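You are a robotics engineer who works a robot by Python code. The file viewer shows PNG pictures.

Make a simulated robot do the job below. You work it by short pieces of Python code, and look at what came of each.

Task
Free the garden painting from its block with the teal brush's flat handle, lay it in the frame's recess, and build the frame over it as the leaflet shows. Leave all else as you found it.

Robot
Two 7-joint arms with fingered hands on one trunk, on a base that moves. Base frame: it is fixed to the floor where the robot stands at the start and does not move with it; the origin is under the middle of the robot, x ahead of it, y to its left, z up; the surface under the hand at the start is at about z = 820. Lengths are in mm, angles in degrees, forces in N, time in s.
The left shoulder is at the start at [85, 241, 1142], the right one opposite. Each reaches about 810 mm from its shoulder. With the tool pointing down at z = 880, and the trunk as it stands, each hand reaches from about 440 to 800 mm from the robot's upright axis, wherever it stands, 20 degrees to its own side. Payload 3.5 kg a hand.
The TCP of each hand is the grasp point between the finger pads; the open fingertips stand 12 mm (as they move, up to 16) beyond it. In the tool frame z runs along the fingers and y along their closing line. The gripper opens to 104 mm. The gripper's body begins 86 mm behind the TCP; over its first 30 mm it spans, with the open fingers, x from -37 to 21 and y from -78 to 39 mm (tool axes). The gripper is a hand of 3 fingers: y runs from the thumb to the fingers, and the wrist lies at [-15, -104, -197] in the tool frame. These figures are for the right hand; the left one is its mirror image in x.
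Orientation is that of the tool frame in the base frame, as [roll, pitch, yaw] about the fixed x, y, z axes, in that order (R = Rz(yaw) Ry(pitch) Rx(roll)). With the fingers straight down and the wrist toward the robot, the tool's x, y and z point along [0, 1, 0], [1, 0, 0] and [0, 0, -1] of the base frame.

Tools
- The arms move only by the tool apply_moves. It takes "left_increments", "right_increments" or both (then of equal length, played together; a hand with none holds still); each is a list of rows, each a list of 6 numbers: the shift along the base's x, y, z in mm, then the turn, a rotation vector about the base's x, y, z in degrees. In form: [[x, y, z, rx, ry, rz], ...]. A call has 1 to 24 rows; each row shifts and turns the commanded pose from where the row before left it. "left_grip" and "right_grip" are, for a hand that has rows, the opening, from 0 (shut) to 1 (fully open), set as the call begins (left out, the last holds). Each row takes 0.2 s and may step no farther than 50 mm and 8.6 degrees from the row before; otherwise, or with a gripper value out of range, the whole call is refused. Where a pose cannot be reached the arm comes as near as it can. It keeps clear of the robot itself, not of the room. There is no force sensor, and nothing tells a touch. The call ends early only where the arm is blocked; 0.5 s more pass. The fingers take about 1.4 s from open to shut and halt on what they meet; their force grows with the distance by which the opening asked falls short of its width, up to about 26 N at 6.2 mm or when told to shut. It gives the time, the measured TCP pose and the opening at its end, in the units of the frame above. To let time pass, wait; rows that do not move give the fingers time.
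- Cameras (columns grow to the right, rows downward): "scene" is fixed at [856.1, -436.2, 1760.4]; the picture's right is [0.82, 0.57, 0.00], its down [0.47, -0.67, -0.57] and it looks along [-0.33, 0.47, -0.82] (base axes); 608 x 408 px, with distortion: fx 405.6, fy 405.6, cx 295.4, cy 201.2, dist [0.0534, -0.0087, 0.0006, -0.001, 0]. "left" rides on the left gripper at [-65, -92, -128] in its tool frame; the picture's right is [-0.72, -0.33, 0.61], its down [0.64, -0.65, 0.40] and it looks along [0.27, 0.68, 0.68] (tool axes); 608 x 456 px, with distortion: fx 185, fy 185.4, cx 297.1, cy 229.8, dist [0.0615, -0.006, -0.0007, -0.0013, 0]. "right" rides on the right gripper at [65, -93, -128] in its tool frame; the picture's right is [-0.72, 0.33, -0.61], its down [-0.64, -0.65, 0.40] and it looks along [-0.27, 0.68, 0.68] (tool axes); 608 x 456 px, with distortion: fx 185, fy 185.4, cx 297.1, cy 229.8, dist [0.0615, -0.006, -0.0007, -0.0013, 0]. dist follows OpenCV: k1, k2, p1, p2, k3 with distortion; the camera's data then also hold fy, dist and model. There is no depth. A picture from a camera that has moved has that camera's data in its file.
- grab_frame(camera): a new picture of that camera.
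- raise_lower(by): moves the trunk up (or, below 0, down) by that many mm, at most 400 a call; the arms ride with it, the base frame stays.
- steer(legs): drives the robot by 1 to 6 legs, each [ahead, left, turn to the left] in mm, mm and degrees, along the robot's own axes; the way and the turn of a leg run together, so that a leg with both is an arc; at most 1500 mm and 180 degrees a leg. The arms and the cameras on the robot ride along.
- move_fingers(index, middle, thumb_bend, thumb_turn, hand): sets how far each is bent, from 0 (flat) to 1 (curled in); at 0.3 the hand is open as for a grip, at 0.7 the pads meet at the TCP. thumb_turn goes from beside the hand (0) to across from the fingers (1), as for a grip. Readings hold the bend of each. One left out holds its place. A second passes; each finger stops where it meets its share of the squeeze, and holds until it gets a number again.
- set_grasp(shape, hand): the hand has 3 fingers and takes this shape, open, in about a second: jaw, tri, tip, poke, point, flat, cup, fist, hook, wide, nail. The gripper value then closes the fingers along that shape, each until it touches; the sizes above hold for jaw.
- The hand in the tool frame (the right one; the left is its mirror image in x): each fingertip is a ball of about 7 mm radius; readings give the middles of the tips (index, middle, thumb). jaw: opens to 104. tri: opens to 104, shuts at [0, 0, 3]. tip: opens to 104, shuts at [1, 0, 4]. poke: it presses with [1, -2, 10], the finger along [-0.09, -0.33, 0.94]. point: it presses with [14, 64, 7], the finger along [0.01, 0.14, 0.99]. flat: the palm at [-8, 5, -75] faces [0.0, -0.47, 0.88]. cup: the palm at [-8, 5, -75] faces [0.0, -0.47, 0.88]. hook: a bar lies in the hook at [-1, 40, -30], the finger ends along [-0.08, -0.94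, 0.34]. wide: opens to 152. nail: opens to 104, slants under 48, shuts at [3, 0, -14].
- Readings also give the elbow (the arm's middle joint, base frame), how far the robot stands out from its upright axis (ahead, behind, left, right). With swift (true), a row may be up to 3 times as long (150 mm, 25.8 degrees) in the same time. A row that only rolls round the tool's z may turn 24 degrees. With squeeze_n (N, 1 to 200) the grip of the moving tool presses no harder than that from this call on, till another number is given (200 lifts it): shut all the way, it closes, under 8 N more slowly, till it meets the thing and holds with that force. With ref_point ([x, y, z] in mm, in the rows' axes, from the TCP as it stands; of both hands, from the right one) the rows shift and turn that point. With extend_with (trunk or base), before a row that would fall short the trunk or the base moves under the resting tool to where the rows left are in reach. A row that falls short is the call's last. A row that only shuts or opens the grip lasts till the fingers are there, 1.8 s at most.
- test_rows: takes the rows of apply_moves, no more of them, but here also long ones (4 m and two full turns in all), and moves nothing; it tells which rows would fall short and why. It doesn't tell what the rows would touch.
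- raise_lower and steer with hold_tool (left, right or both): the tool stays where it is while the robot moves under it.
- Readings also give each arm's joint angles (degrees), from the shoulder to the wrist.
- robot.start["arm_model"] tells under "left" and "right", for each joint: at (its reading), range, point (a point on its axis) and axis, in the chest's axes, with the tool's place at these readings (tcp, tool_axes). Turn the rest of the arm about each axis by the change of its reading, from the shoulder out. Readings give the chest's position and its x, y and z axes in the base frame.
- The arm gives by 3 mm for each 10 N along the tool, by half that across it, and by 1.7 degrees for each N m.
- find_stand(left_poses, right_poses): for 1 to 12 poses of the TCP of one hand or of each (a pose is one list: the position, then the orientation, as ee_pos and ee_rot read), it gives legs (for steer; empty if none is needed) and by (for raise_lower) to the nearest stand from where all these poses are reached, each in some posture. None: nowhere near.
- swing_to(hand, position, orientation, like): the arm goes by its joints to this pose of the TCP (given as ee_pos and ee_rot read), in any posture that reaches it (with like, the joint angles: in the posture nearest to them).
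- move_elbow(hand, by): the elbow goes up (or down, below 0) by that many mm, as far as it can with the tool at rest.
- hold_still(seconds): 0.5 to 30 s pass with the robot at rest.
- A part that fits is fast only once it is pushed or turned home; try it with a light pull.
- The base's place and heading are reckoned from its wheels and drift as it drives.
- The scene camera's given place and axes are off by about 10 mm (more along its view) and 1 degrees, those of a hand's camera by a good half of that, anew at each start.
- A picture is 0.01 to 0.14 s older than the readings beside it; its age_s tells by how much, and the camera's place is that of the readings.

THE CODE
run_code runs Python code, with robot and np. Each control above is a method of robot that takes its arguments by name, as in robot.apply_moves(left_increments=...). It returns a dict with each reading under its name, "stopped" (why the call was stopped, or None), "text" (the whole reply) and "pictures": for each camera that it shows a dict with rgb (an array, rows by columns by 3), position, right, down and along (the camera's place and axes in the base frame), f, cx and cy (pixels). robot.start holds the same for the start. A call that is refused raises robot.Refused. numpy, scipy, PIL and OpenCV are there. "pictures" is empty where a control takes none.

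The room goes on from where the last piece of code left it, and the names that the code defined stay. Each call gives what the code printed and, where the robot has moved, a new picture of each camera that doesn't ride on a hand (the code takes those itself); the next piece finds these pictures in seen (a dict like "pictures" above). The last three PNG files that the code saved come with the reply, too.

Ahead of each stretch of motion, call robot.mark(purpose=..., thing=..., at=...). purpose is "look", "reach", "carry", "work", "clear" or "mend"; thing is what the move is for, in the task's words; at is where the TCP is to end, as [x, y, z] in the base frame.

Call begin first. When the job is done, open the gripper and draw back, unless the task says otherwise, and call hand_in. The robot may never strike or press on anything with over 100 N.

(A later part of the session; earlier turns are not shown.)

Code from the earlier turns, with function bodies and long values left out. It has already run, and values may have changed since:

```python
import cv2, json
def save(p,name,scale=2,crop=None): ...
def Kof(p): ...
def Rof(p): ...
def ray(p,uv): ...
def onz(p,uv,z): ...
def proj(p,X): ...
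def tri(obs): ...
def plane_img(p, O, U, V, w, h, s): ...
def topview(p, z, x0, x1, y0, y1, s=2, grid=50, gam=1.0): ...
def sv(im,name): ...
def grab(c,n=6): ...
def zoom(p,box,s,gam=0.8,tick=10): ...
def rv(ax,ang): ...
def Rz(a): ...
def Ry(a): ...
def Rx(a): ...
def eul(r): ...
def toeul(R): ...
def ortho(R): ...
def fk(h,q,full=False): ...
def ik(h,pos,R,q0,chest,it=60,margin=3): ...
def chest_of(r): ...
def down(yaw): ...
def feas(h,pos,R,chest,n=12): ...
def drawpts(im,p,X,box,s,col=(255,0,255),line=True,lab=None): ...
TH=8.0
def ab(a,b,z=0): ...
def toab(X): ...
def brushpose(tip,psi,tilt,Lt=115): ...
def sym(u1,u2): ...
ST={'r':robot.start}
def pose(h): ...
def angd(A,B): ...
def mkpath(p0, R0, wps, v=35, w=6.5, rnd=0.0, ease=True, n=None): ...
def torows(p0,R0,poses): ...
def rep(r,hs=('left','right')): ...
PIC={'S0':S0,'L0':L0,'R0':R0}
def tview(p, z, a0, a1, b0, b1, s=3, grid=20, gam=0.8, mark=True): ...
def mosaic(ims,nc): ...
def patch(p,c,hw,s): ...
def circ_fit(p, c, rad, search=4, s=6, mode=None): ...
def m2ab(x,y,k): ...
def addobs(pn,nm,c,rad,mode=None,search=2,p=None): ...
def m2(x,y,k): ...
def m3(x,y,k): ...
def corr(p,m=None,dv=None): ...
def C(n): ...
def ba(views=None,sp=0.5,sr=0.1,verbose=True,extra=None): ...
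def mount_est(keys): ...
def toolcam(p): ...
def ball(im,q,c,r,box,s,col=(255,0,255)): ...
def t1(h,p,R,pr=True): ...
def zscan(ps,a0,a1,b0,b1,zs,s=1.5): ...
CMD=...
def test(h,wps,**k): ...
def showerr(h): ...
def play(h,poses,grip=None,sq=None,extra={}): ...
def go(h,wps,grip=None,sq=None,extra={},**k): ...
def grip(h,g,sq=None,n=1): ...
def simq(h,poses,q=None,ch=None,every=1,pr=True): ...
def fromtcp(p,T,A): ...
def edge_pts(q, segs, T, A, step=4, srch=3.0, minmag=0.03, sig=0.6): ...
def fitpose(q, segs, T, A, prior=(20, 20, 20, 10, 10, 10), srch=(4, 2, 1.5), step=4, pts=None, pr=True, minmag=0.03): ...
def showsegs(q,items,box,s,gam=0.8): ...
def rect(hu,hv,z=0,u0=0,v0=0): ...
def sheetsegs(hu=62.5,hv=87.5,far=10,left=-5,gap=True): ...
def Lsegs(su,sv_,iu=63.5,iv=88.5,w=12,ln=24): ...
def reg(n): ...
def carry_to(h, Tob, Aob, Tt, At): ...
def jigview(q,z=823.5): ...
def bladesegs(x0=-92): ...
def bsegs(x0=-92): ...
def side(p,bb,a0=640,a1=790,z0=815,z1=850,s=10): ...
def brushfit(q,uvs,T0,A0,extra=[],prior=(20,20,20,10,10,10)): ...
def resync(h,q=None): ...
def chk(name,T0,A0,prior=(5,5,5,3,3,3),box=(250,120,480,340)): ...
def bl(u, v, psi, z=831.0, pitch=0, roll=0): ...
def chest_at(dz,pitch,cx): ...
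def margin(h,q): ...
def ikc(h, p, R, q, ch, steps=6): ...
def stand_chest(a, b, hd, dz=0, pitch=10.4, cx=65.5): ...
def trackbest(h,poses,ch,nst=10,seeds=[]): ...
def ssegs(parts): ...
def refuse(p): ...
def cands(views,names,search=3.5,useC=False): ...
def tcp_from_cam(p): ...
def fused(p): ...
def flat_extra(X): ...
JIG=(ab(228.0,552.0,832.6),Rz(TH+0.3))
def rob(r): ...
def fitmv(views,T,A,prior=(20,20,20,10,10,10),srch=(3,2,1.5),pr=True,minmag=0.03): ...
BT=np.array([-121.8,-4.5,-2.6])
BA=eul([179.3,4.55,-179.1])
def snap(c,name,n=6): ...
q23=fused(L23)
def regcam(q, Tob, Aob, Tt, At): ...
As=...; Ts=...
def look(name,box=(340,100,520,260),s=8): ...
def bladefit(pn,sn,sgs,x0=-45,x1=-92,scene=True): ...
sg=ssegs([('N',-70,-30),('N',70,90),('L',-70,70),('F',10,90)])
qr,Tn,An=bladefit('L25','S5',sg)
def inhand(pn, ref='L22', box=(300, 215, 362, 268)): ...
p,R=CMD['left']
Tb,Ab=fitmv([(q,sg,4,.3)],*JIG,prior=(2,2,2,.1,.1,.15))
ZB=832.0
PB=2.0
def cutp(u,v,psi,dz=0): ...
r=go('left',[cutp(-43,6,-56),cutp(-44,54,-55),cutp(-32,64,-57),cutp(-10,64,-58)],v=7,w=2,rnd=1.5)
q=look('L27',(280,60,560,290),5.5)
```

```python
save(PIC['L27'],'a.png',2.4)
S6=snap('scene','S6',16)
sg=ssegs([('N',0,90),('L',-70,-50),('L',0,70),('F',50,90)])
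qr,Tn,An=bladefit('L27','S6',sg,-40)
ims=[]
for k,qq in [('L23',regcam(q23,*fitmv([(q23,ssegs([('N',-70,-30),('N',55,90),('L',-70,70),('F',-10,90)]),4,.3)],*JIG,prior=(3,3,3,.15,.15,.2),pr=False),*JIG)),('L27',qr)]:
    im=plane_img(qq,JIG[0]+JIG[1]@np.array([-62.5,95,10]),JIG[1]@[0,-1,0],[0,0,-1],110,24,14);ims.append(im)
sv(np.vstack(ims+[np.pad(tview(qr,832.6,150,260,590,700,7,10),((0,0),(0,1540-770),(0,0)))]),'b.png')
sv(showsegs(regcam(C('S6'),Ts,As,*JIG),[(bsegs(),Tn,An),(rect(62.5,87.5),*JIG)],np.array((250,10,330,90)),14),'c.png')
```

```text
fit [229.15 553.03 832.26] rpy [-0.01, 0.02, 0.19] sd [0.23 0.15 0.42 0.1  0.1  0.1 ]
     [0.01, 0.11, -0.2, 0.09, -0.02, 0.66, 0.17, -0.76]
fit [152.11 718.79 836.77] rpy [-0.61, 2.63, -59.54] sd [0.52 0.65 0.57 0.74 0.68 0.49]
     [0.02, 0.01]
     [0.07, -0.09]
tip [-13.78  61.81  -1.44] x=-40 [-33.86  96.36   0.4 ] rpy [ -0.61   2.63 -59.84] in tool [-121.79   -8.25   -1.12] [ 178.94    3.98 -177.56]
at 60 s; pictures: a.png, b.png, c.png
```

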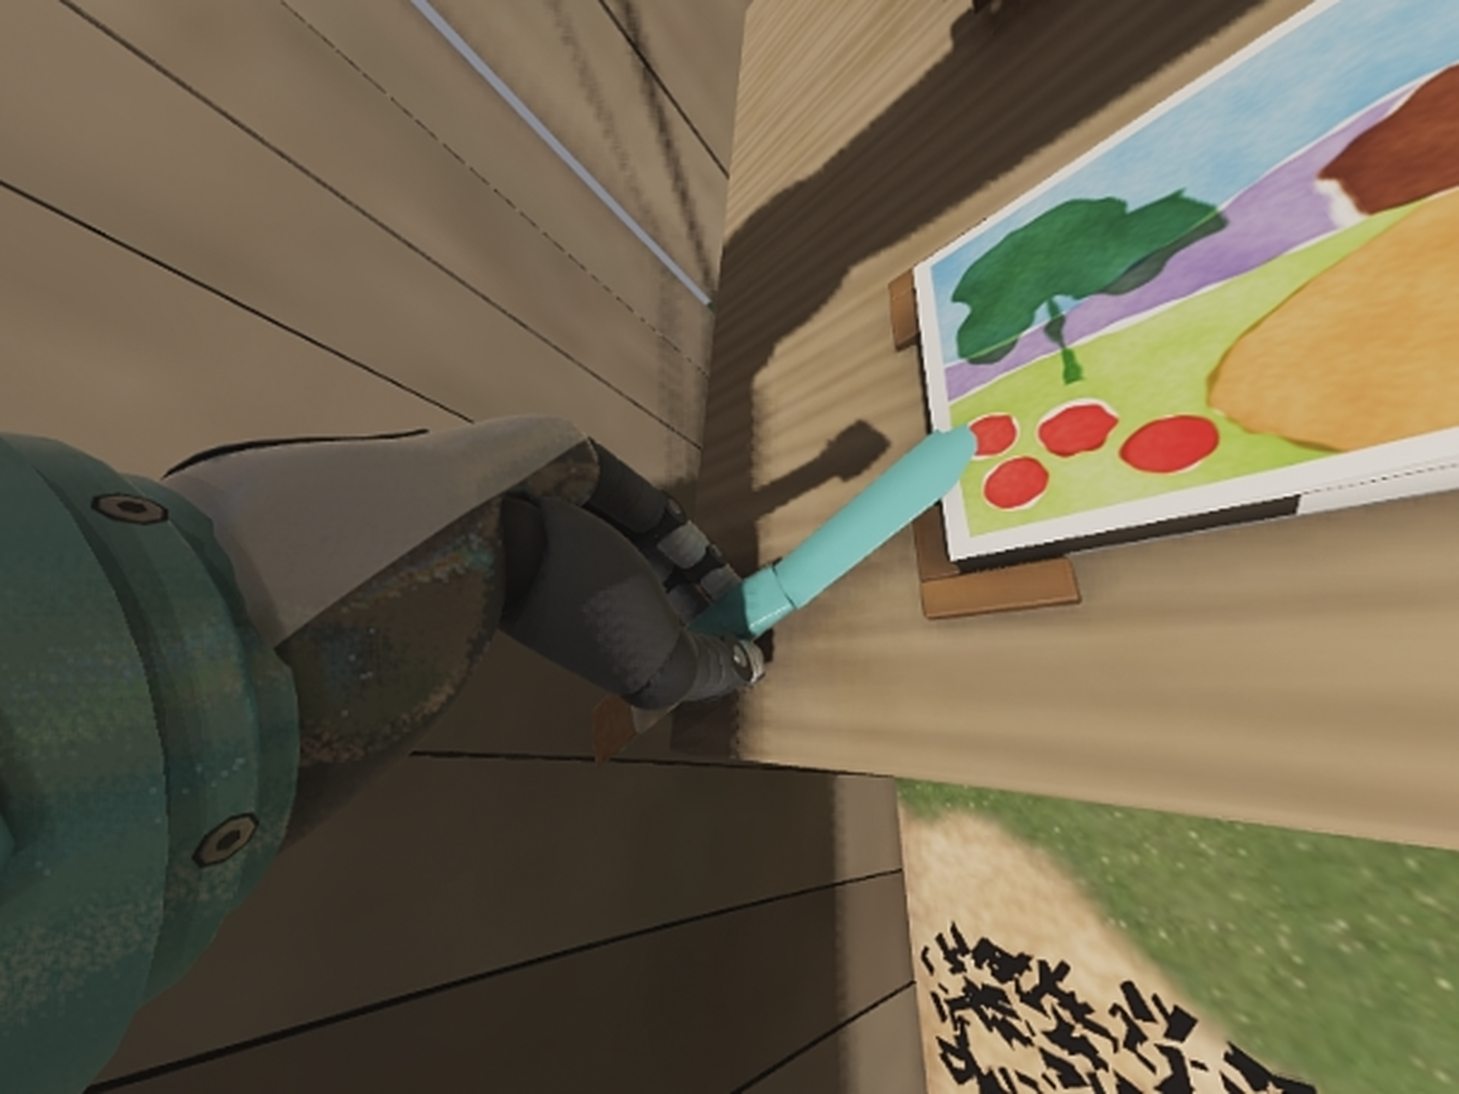

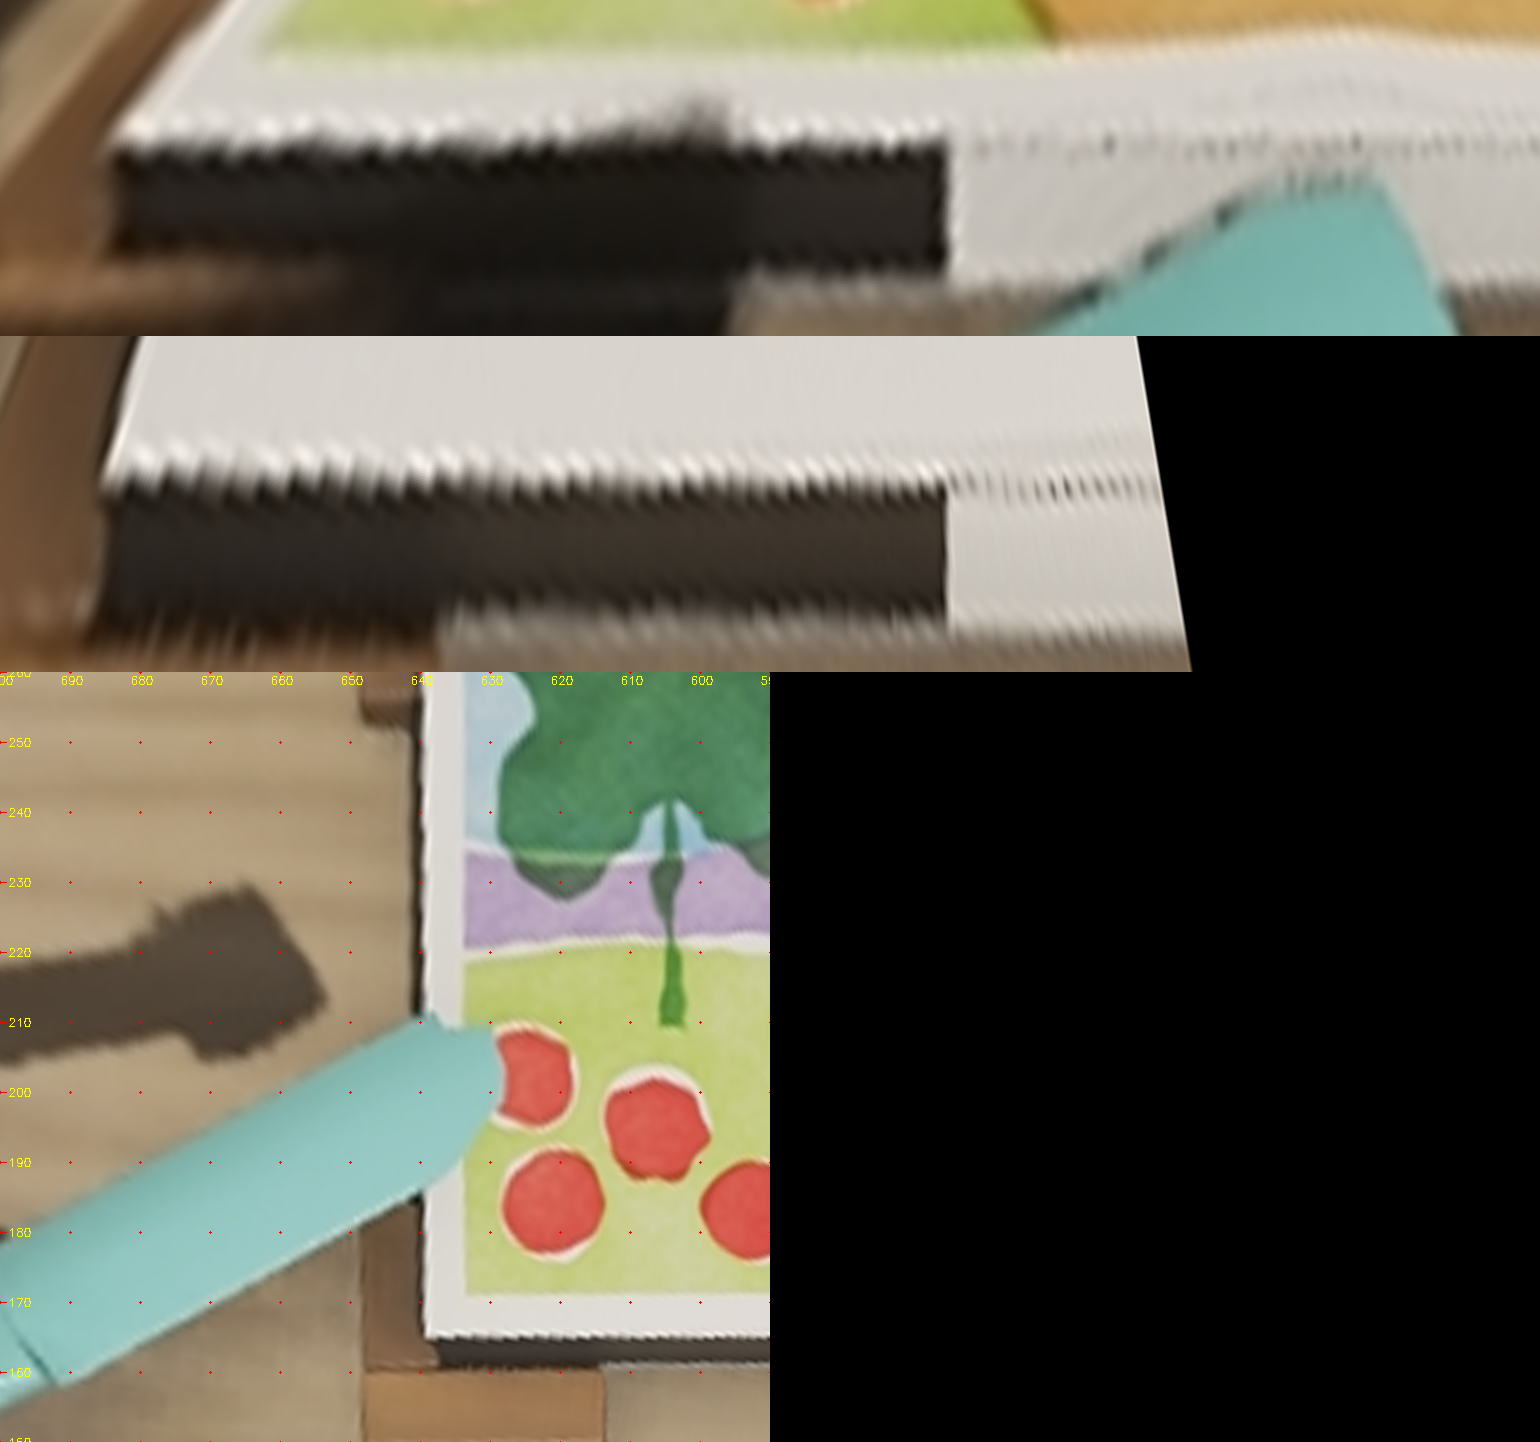

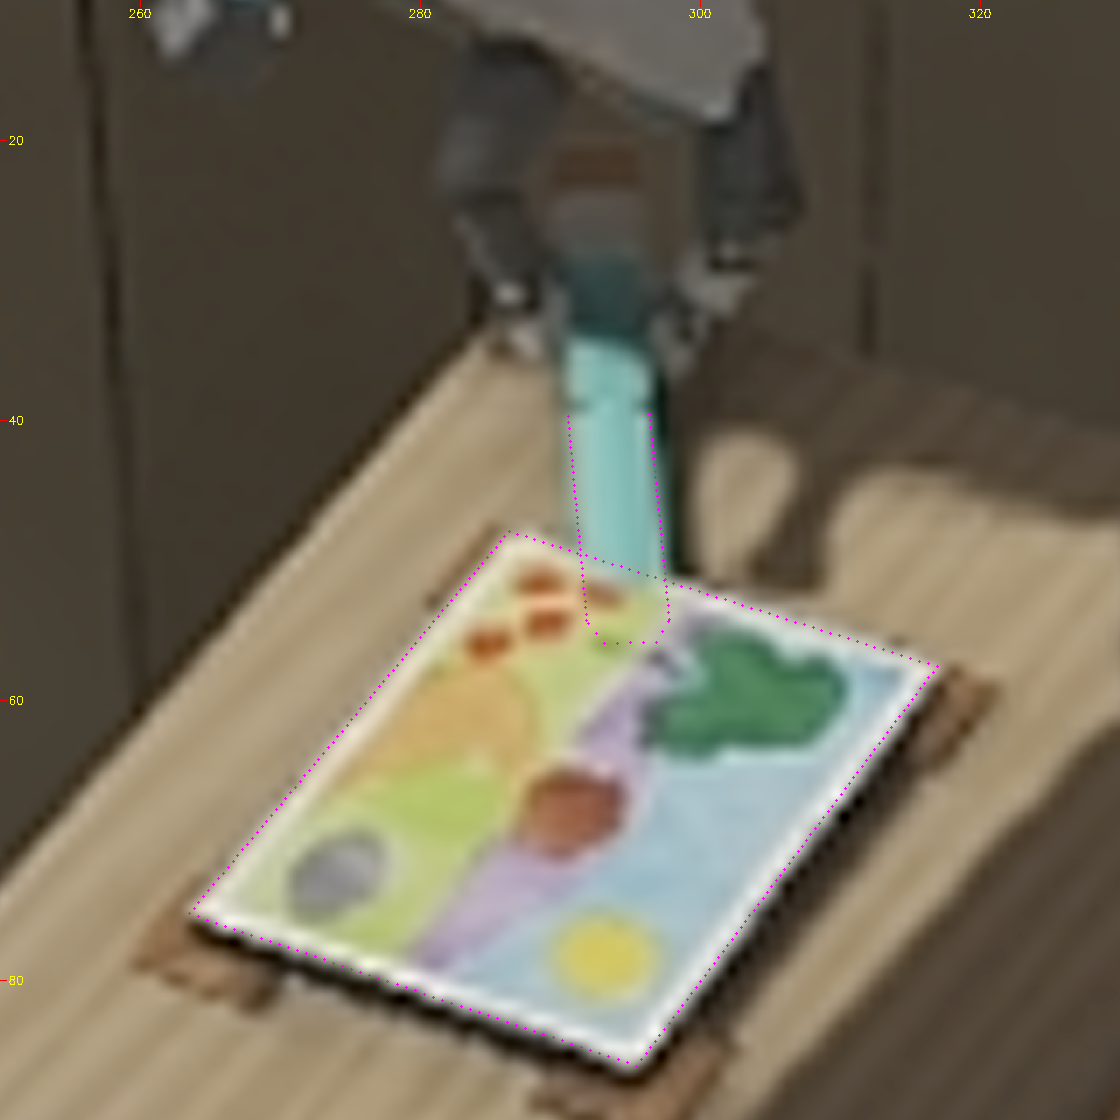

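```python
ZB=834.0;PB=0.5
r=go('left',[cutp(-2,64,-58),cutp(25,62,-60)],v=6,w=1,rnd=0.5)
q=look('L28',(280,60,560,290),5.5);inhand('L28');print(r['left_fingertips'])
S7=snap('scene','S7',12)
sg=ssegs([('N',45,90),('L',-70,-15),('L',35,70),('F',20,90)])
qr,Tn,An=bladefit('L28','S7',sg,-40)
```

```text
t 62.0 stopped None base [-1.9, -2.5, 0.1] chest [65.3, 0.2, 1145.2]
  left [91.1, 739.8, 841.8] [179.2, -5.2, 128.8] w 14.6 q [38.4, 123.4, -112.1, 90.5, 72.6, 23.8, 46.5] elb [4.4, 507.1, 1266.0]
  ab [193.2 719.9 841.8] err [-1.2 -0.6 -0.4] [ 0.15  0.07 -0.16]
blade uv [[371.62, 204.78], [330.37, 241.21]] tip (block axes) [23.6 60.9  0.7]
L28 edge shift px (near, far; + = up-left... ) [-1.32 -0.79]
[[-7.3, 12.3, 3.7], [11.5, 13.8, 4.7], [-1.0, -18.5, 3.3]]
fit [227.37 552.48 833.14] rpy [-0.0, -0.0, 0.22] sd [0.17 0.12 0.28 0.1  0.1  0.1 ]
     [-0.21, -0.09, -0.36, 0.96, 0.42, 0.5, 0.1, -0.15]
fit [191.01 718.34 833.83] rpy [-0.06, 1.88, -59.91] sd [0.51 0.65 0.57 0.75 0.68 0.5 ]
     [-0.0, 0.02]
     [0.04, -0.06]
tip [24.47 60.72 -2.76] x=-40 [ 4.61 95.41 -1.45] rpy [-6.000e-02  1.880e+00 -6.021e+01] in tool [-122.     -4.59    0.46] [ 179.19    3.26 -179.25]
at 62 s; pictures: scene, a.png
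```

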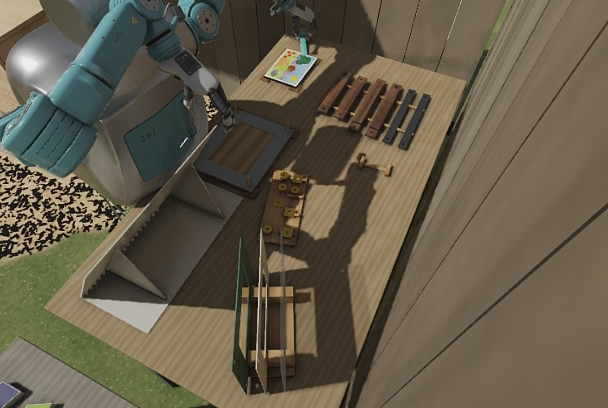

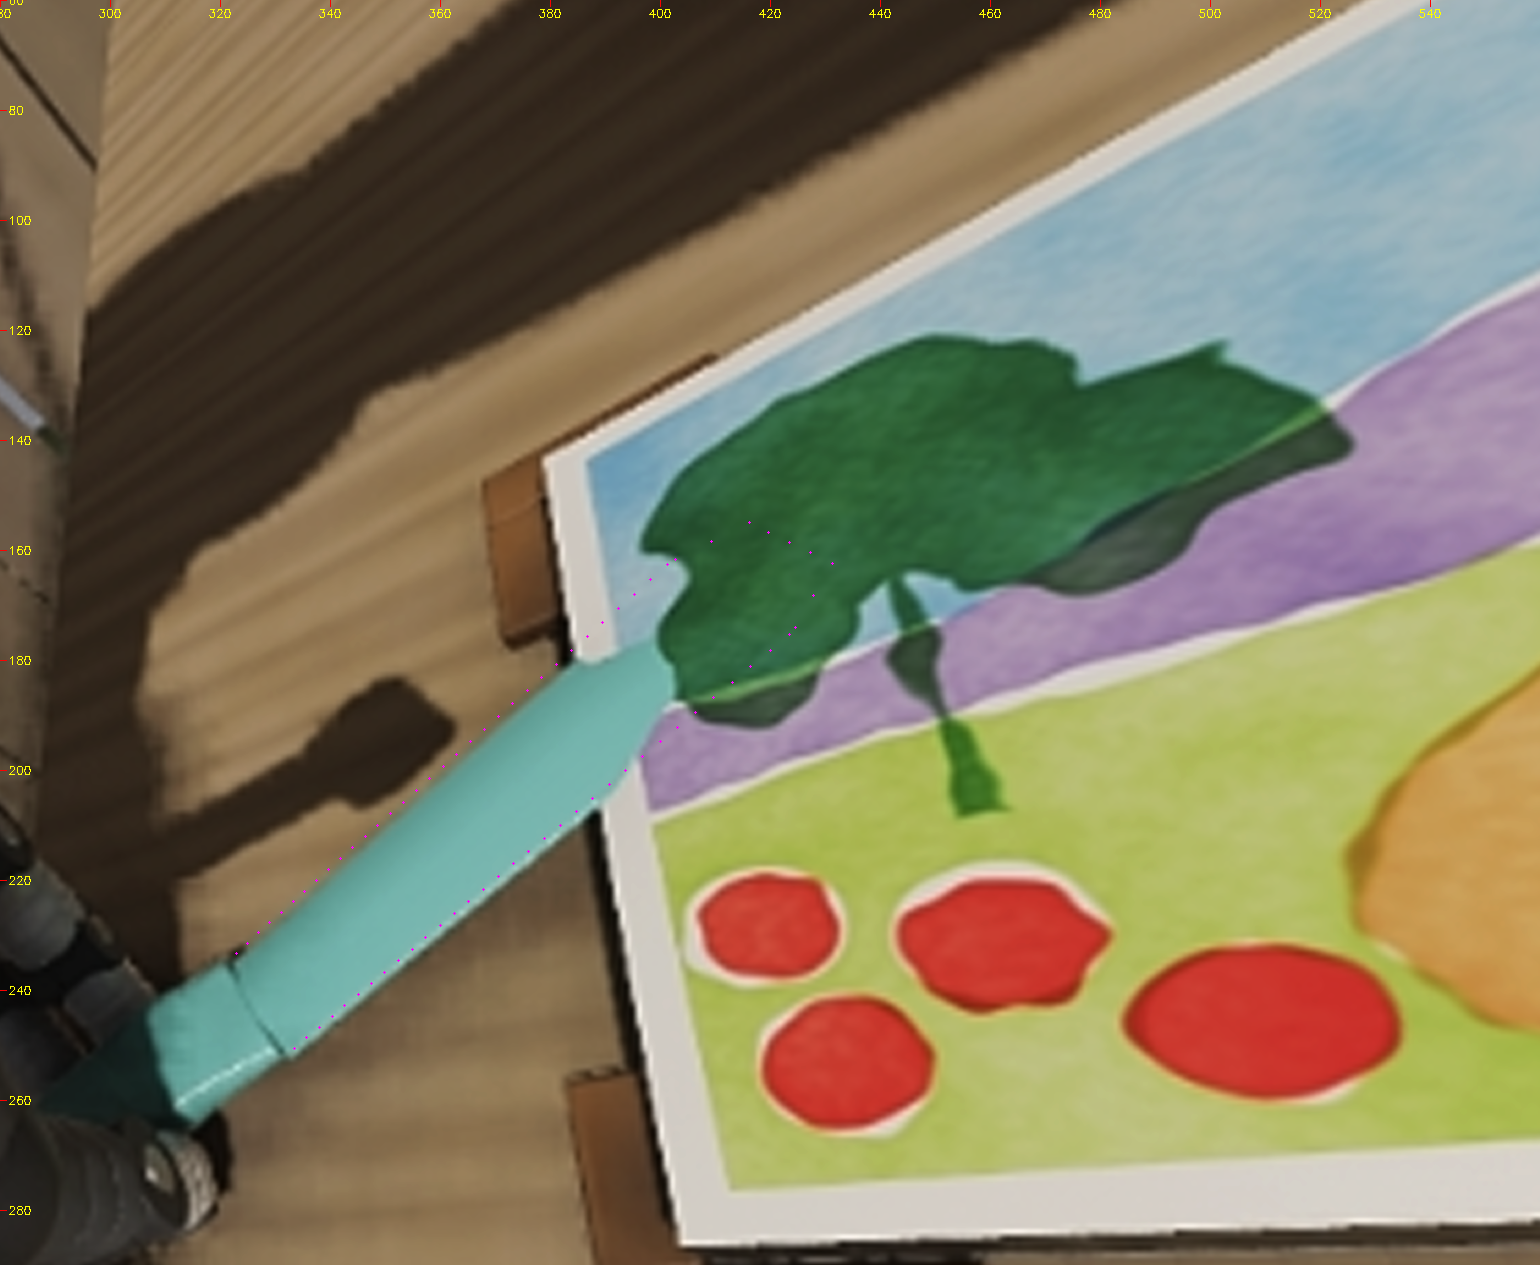

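```python
p,R=CMD['left']
r=play('left',[(p+ab(0,0,1.1),R),(p+ab(0,0,2.2),R)])
q=look('L29',(340,120,480,270),9);inhand('L29')
Tb,Ab=fitmv([(q,sg,4,.3)],*JIG,prior=(2,2,2,.1,.1,.15));print(toab(regcam(q,Tb,Ab,*JIG)['TA'][0]),toab(qr['TA'][0]))
```

```text
t 62.8 stopped None base [-1.9, -2.5, 0.1] chest [65.3, 0.3, 1145.2]
  left [92.7, 740.9, 843.0] [179.1, -5.2, 128.9] w 14.7 q [37.9, 123.7, -111.6, 90.5, 72.3, 23.9, 47.2] elb [9.3, 504.7, 1266.0]
  ab [194.9 720.8 843. ] err [ 0.6  0.2 -1.4] [ 0.2  -0.02 -0.07]
blade uv [[371.07, 204.26], [329.89, 240.49]] tip (block axes) [26.1 62.5  2.7]
L29 edge shift px (near, far; + = up-left... ) [-0.64 -0.29]
fit [228.63 553.14 832.5 ] rpy [-0.0, 0.0, 0.22] sd [0.18 0.12 0.29 0.1  0.1  0.1 ]
     [-0.25, -0.15, -0.41, 0.98, 0.52, 0.44, 0.04, -0.18]
[194.4222927  720.07168178 843.84900597] [193.71378872 719.42844883 841.25546066]
at 63 s; pictures: scene, a.png
```

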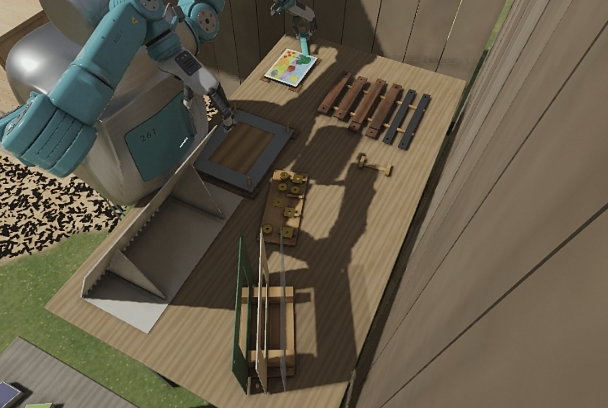

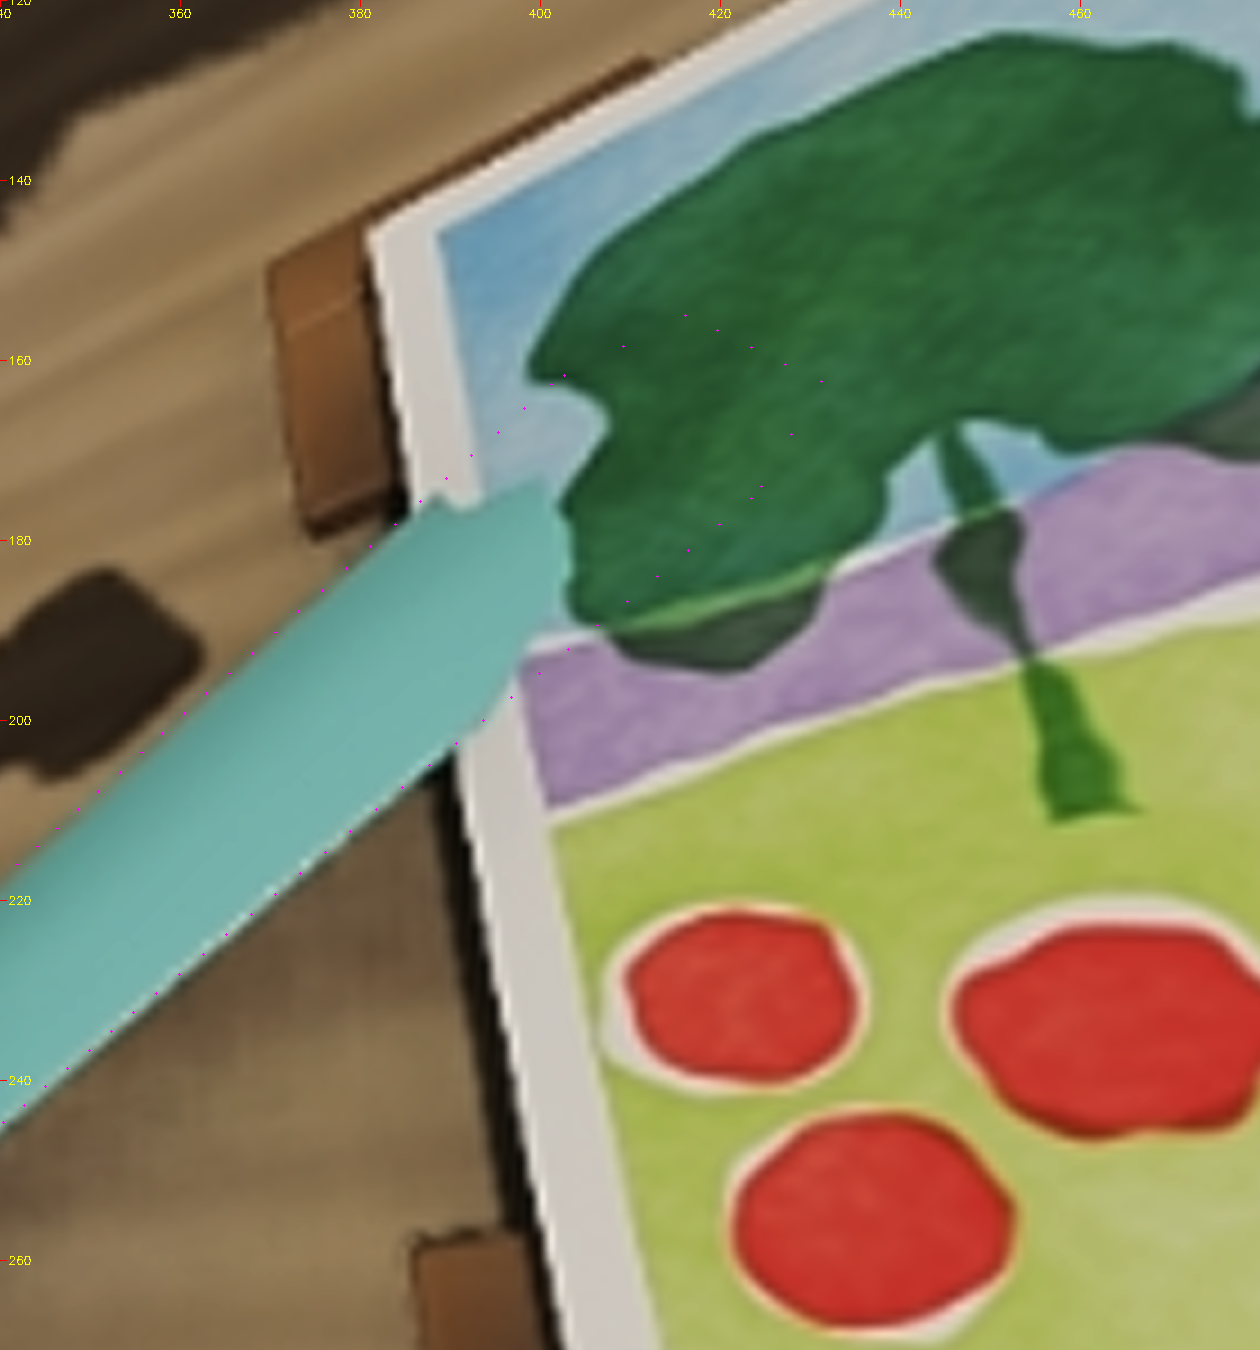

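```python
import inspect
print(ZB,PB,CMD['left'][0],toab(CMD['left'][0]))
print(ST['r']['text'][:3000])
```

```text
834.0 0.5 [ 92.18394686 740.60530127 844.36751077] [194.35915539 720.56825564 844.36751077]
time: 62.8
left_ee_pos: [92.7, 740.9, 843.0]
left_ee_rot: [179.1, -5.2, 128.9]
left_grip_width: 14.7
left_shape: jaw
left_bend: [0.65, 0.65, 0.62, 1.0]
left_fingertips: [[-7.3, 12.3, 3.7], [11.5, 13.8, 4.7], [-1.0, -18.5, 3.3]]
left_joint angles: [37.9, 123.7, -111.6, 90.5, 72.3, 23.9, 47.2]
left_elbow: [9.3, 504.7, 1266.0]
right_ee_pos: [346.9, -1.2, 1159.4]
right_ee_rot: [179.9, -0.1, 90.0]
right_grip_width: 103.6
right_shape: jaw
right_bend: [0.3, 0.3, 0.3, 0.97]
right_fingertips: [[5.9, 57.4, 2.9], [-10.9, 59.6, 4.4], [-0.5, -58.6, 2.3]]
right_joint angles: [133.6, 12.5, -71.1, 118.4, 95.4, -107.6, 106.1]
right_elbow: [333.9, -275.8, 1316.2]
left joints allow a turn about the tool's z of: [80.0, -10.0]
trunk travel left (down, up): [-240.0, 514.0]
robot x, y, heading: [-1.9, -2.5, 0.1]
stands out: [422.0, 240.0, 788.0, 346.0]
chest position: [65.3, 0.3, 1145.2]
chest axes: [[0.9835, 0.0, -0.1809], [0.0, 1.0, -0.0001], [0.1809, 0.0, 0.9835]]
at 63 s; pictures: none, as the robot has not moved
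```

```python
p=snap('scene','S8',6);save(p,'s.png',2)
p=snap('left','L30',8);save(p,'l.png',2)
q=fused(p);sv(tview(q,832.6,140,320,440,680,4,20),'t.png')
```

```text
at 63 s; pictures: s.png, l.png, t.png
```

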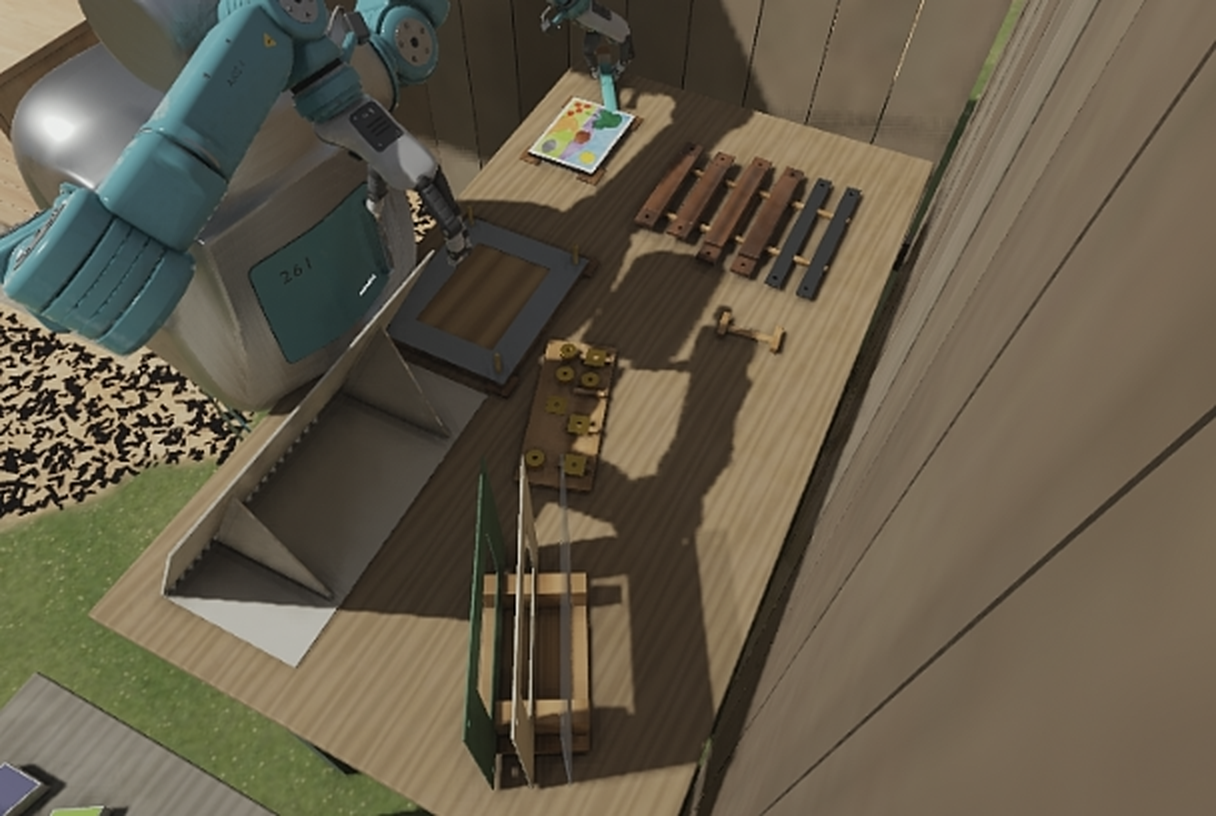

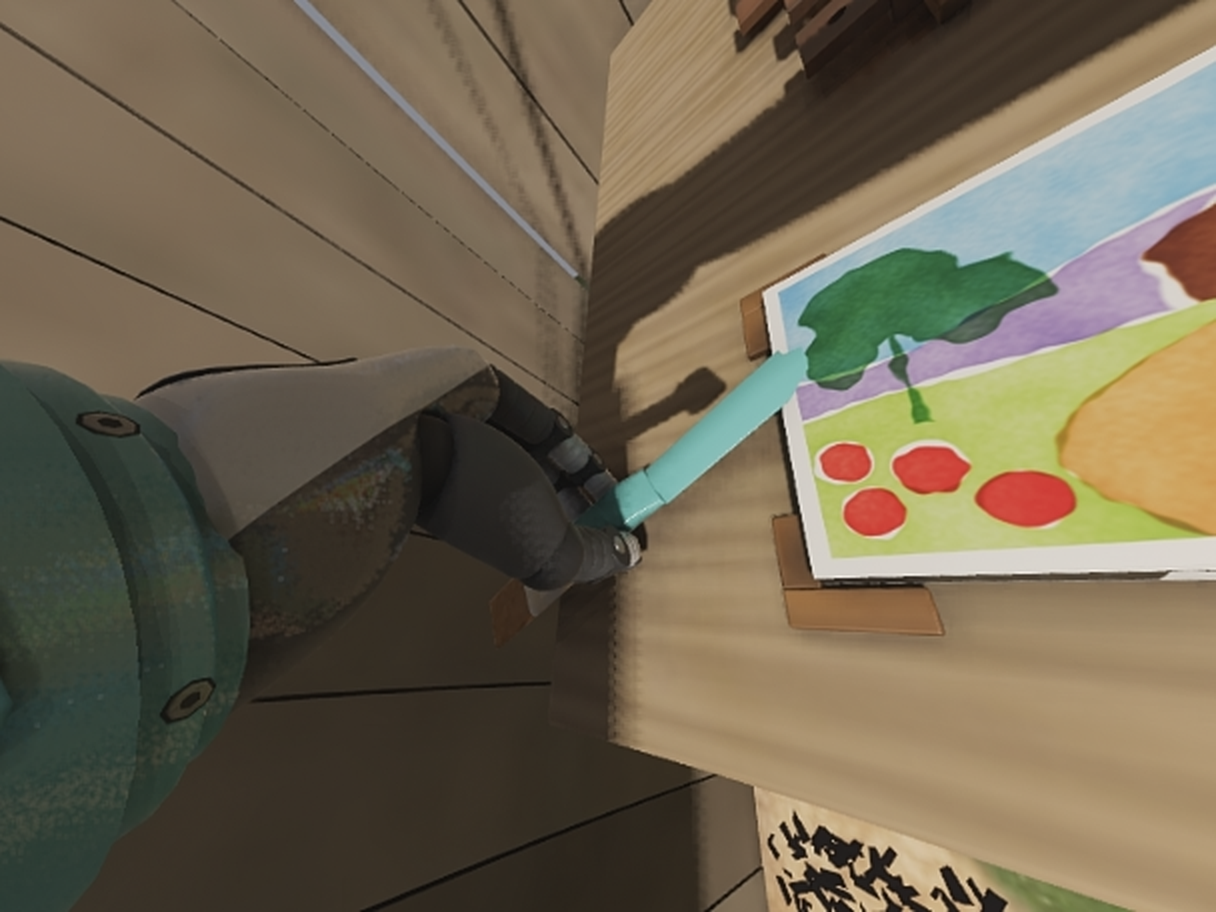

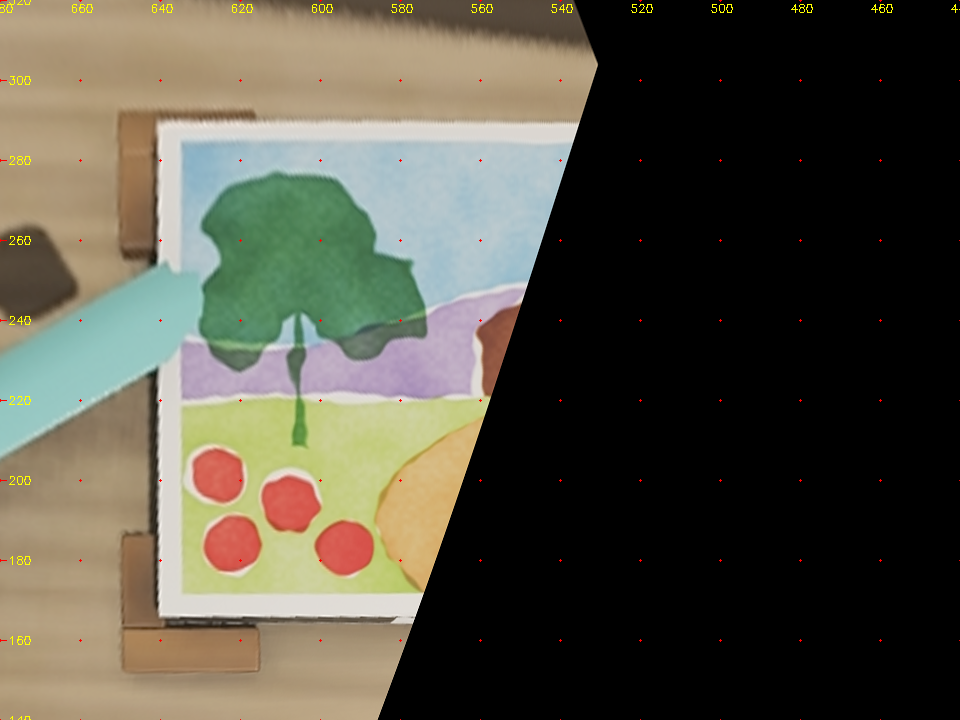

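```python
q=look('L30',box=(350,130,450,240),s=10)
sv(zoom(q,(380,265,608,325),6),'b.png')
print([k for k in PIC])
```

```text
blade uv [[371.07, 204.26], [329.9, 240.49]] tip (block axes) [26.1 62.5  2.7]
['S0', 'L0', 'R0', 'L1', 'L2', 'L3', 'L4', 'L5', 'S1', 'L6', 'L7', 'L8', 'L9', 'L10', 'L11', 'L12', 'L13', 'L14', 'L15', 'S2', 'L16', 'L17', 'L18', 'L19', 'L20', 'L21', 'L22', 'S3', 'L23', 'S4', 'L24', 'L25', 'S5', 'L26', 'L27', 'S6', 'L28', 'S7', 'L29', 'S8', 'L30']
at 63 s; pictures: a.png, b.png
```

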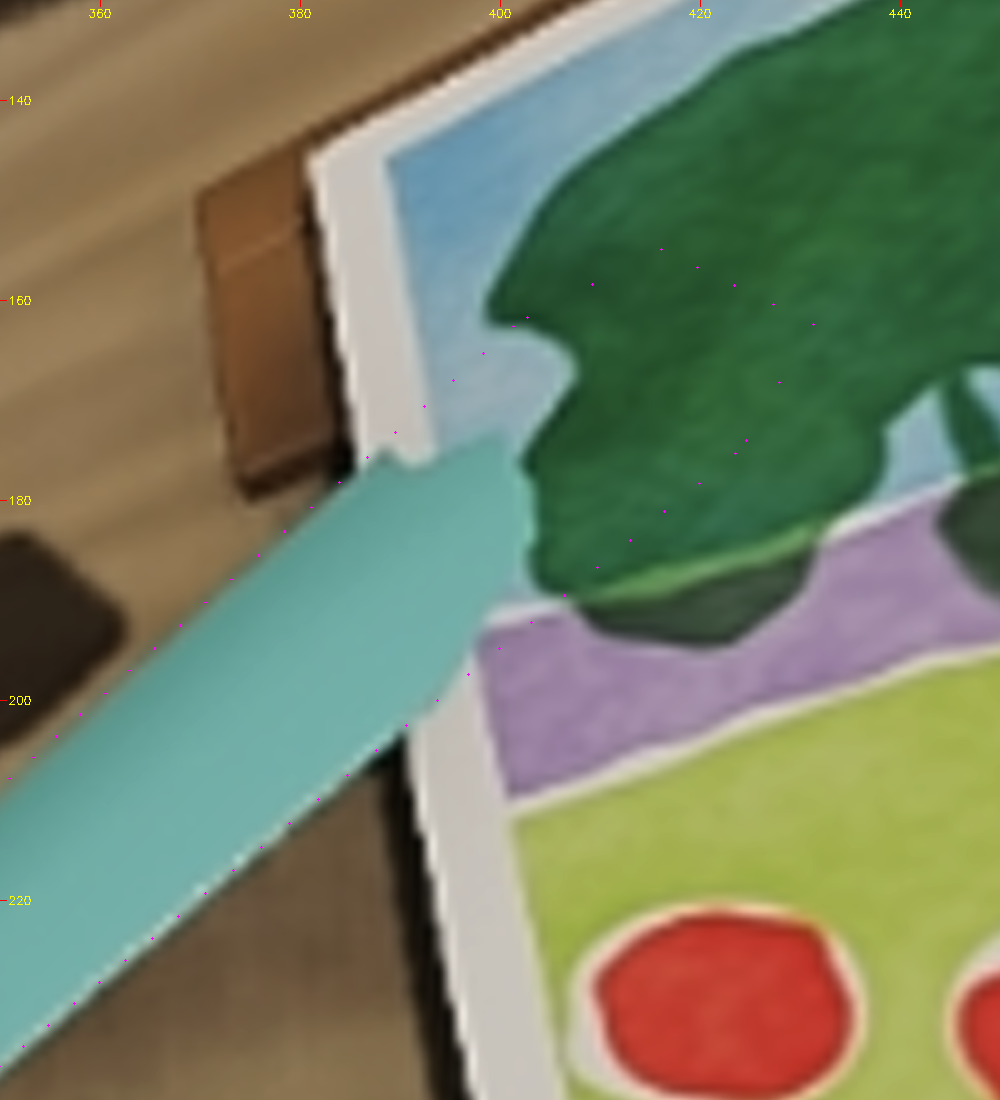

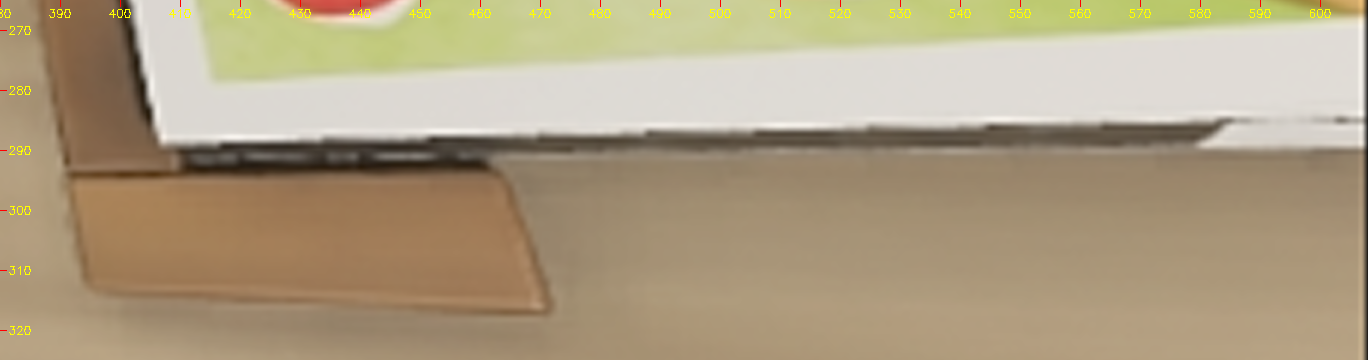

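```python
ims=[]
for n in ['L23','L24','L25','L26','L27','L28','L29','L30']:
    q=fused(PIC[n]);T,A=q['TA'];tip=T+A@BT;Ab=A@BA
    print(n,np.round((tip-JIG[0])@JIG[1],1),np.round(toeul(Ab)-np.array([0,0,TH]),1), 'cmd',np.round((PIC[n]['cmd'][0]+PIC[n]['cmd'][1]@BT-JIG[0])@JIG[1],1))
    im=zoom(q,(345,125,465,245),4);cv2.putText(im,n,(30,40),0,0.8,(255,0,255),2);ims.append(im)
sv(np.vstack([np.hstack(ims[:2]),np.hstack(ims[2:4])]),'a.png')
sv(np.vstack([np.hstack(ims[4:6]),np.hstack(ims[6:8])]),'b.png')
print(JIG)
```

```text
L23 [-73.4  -7.3   1.1] [ -0.2   0.1 -58.2] cmd [-73.   -7.6   1.4]
L24 [-62.9 -15.1   1.4] [ -0.2   0.1 -58.2] cmd [-62.1 -15.2   2.1]
L25 [-44.   -2.2   1.4] [ -0.2   0.1 -56.3] cmd [-42.    0.2   1.7]
L26 [-43.7  -1.1   1. ] [ -0.2   0.1 -56.2] cmd [-42.    0.2   0.4]
L27 [-9.3 64.7 -0.3] [ -0.1   2.1 -58.1] cmd [-9.7 64.1 -0.6]
L28 [24.  61.1  0.8] [  0.    0.6 -60.1] cmd [25.3 61.9  1.4]
L29 [26.1 62.5  2.8] [  0.1   0.6 -60.1] cmd [25.3 61.9  3.6]
L30 [26.1 62.5  2.8] [  0.1   0.6 -60.1] cmd [25.3 61.9  3.6]
(array([148.95756794, 578.35944096, 832.6       ]), array([[ 0.98952579, -0.1443562 ,  0.        ],
       [ 0.1443562 ,  0.98952579,  0.        ],
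       [ 0.        ,  0.        ,  1.        ]]))
at 63 s; pictures: a.png, b.png
```

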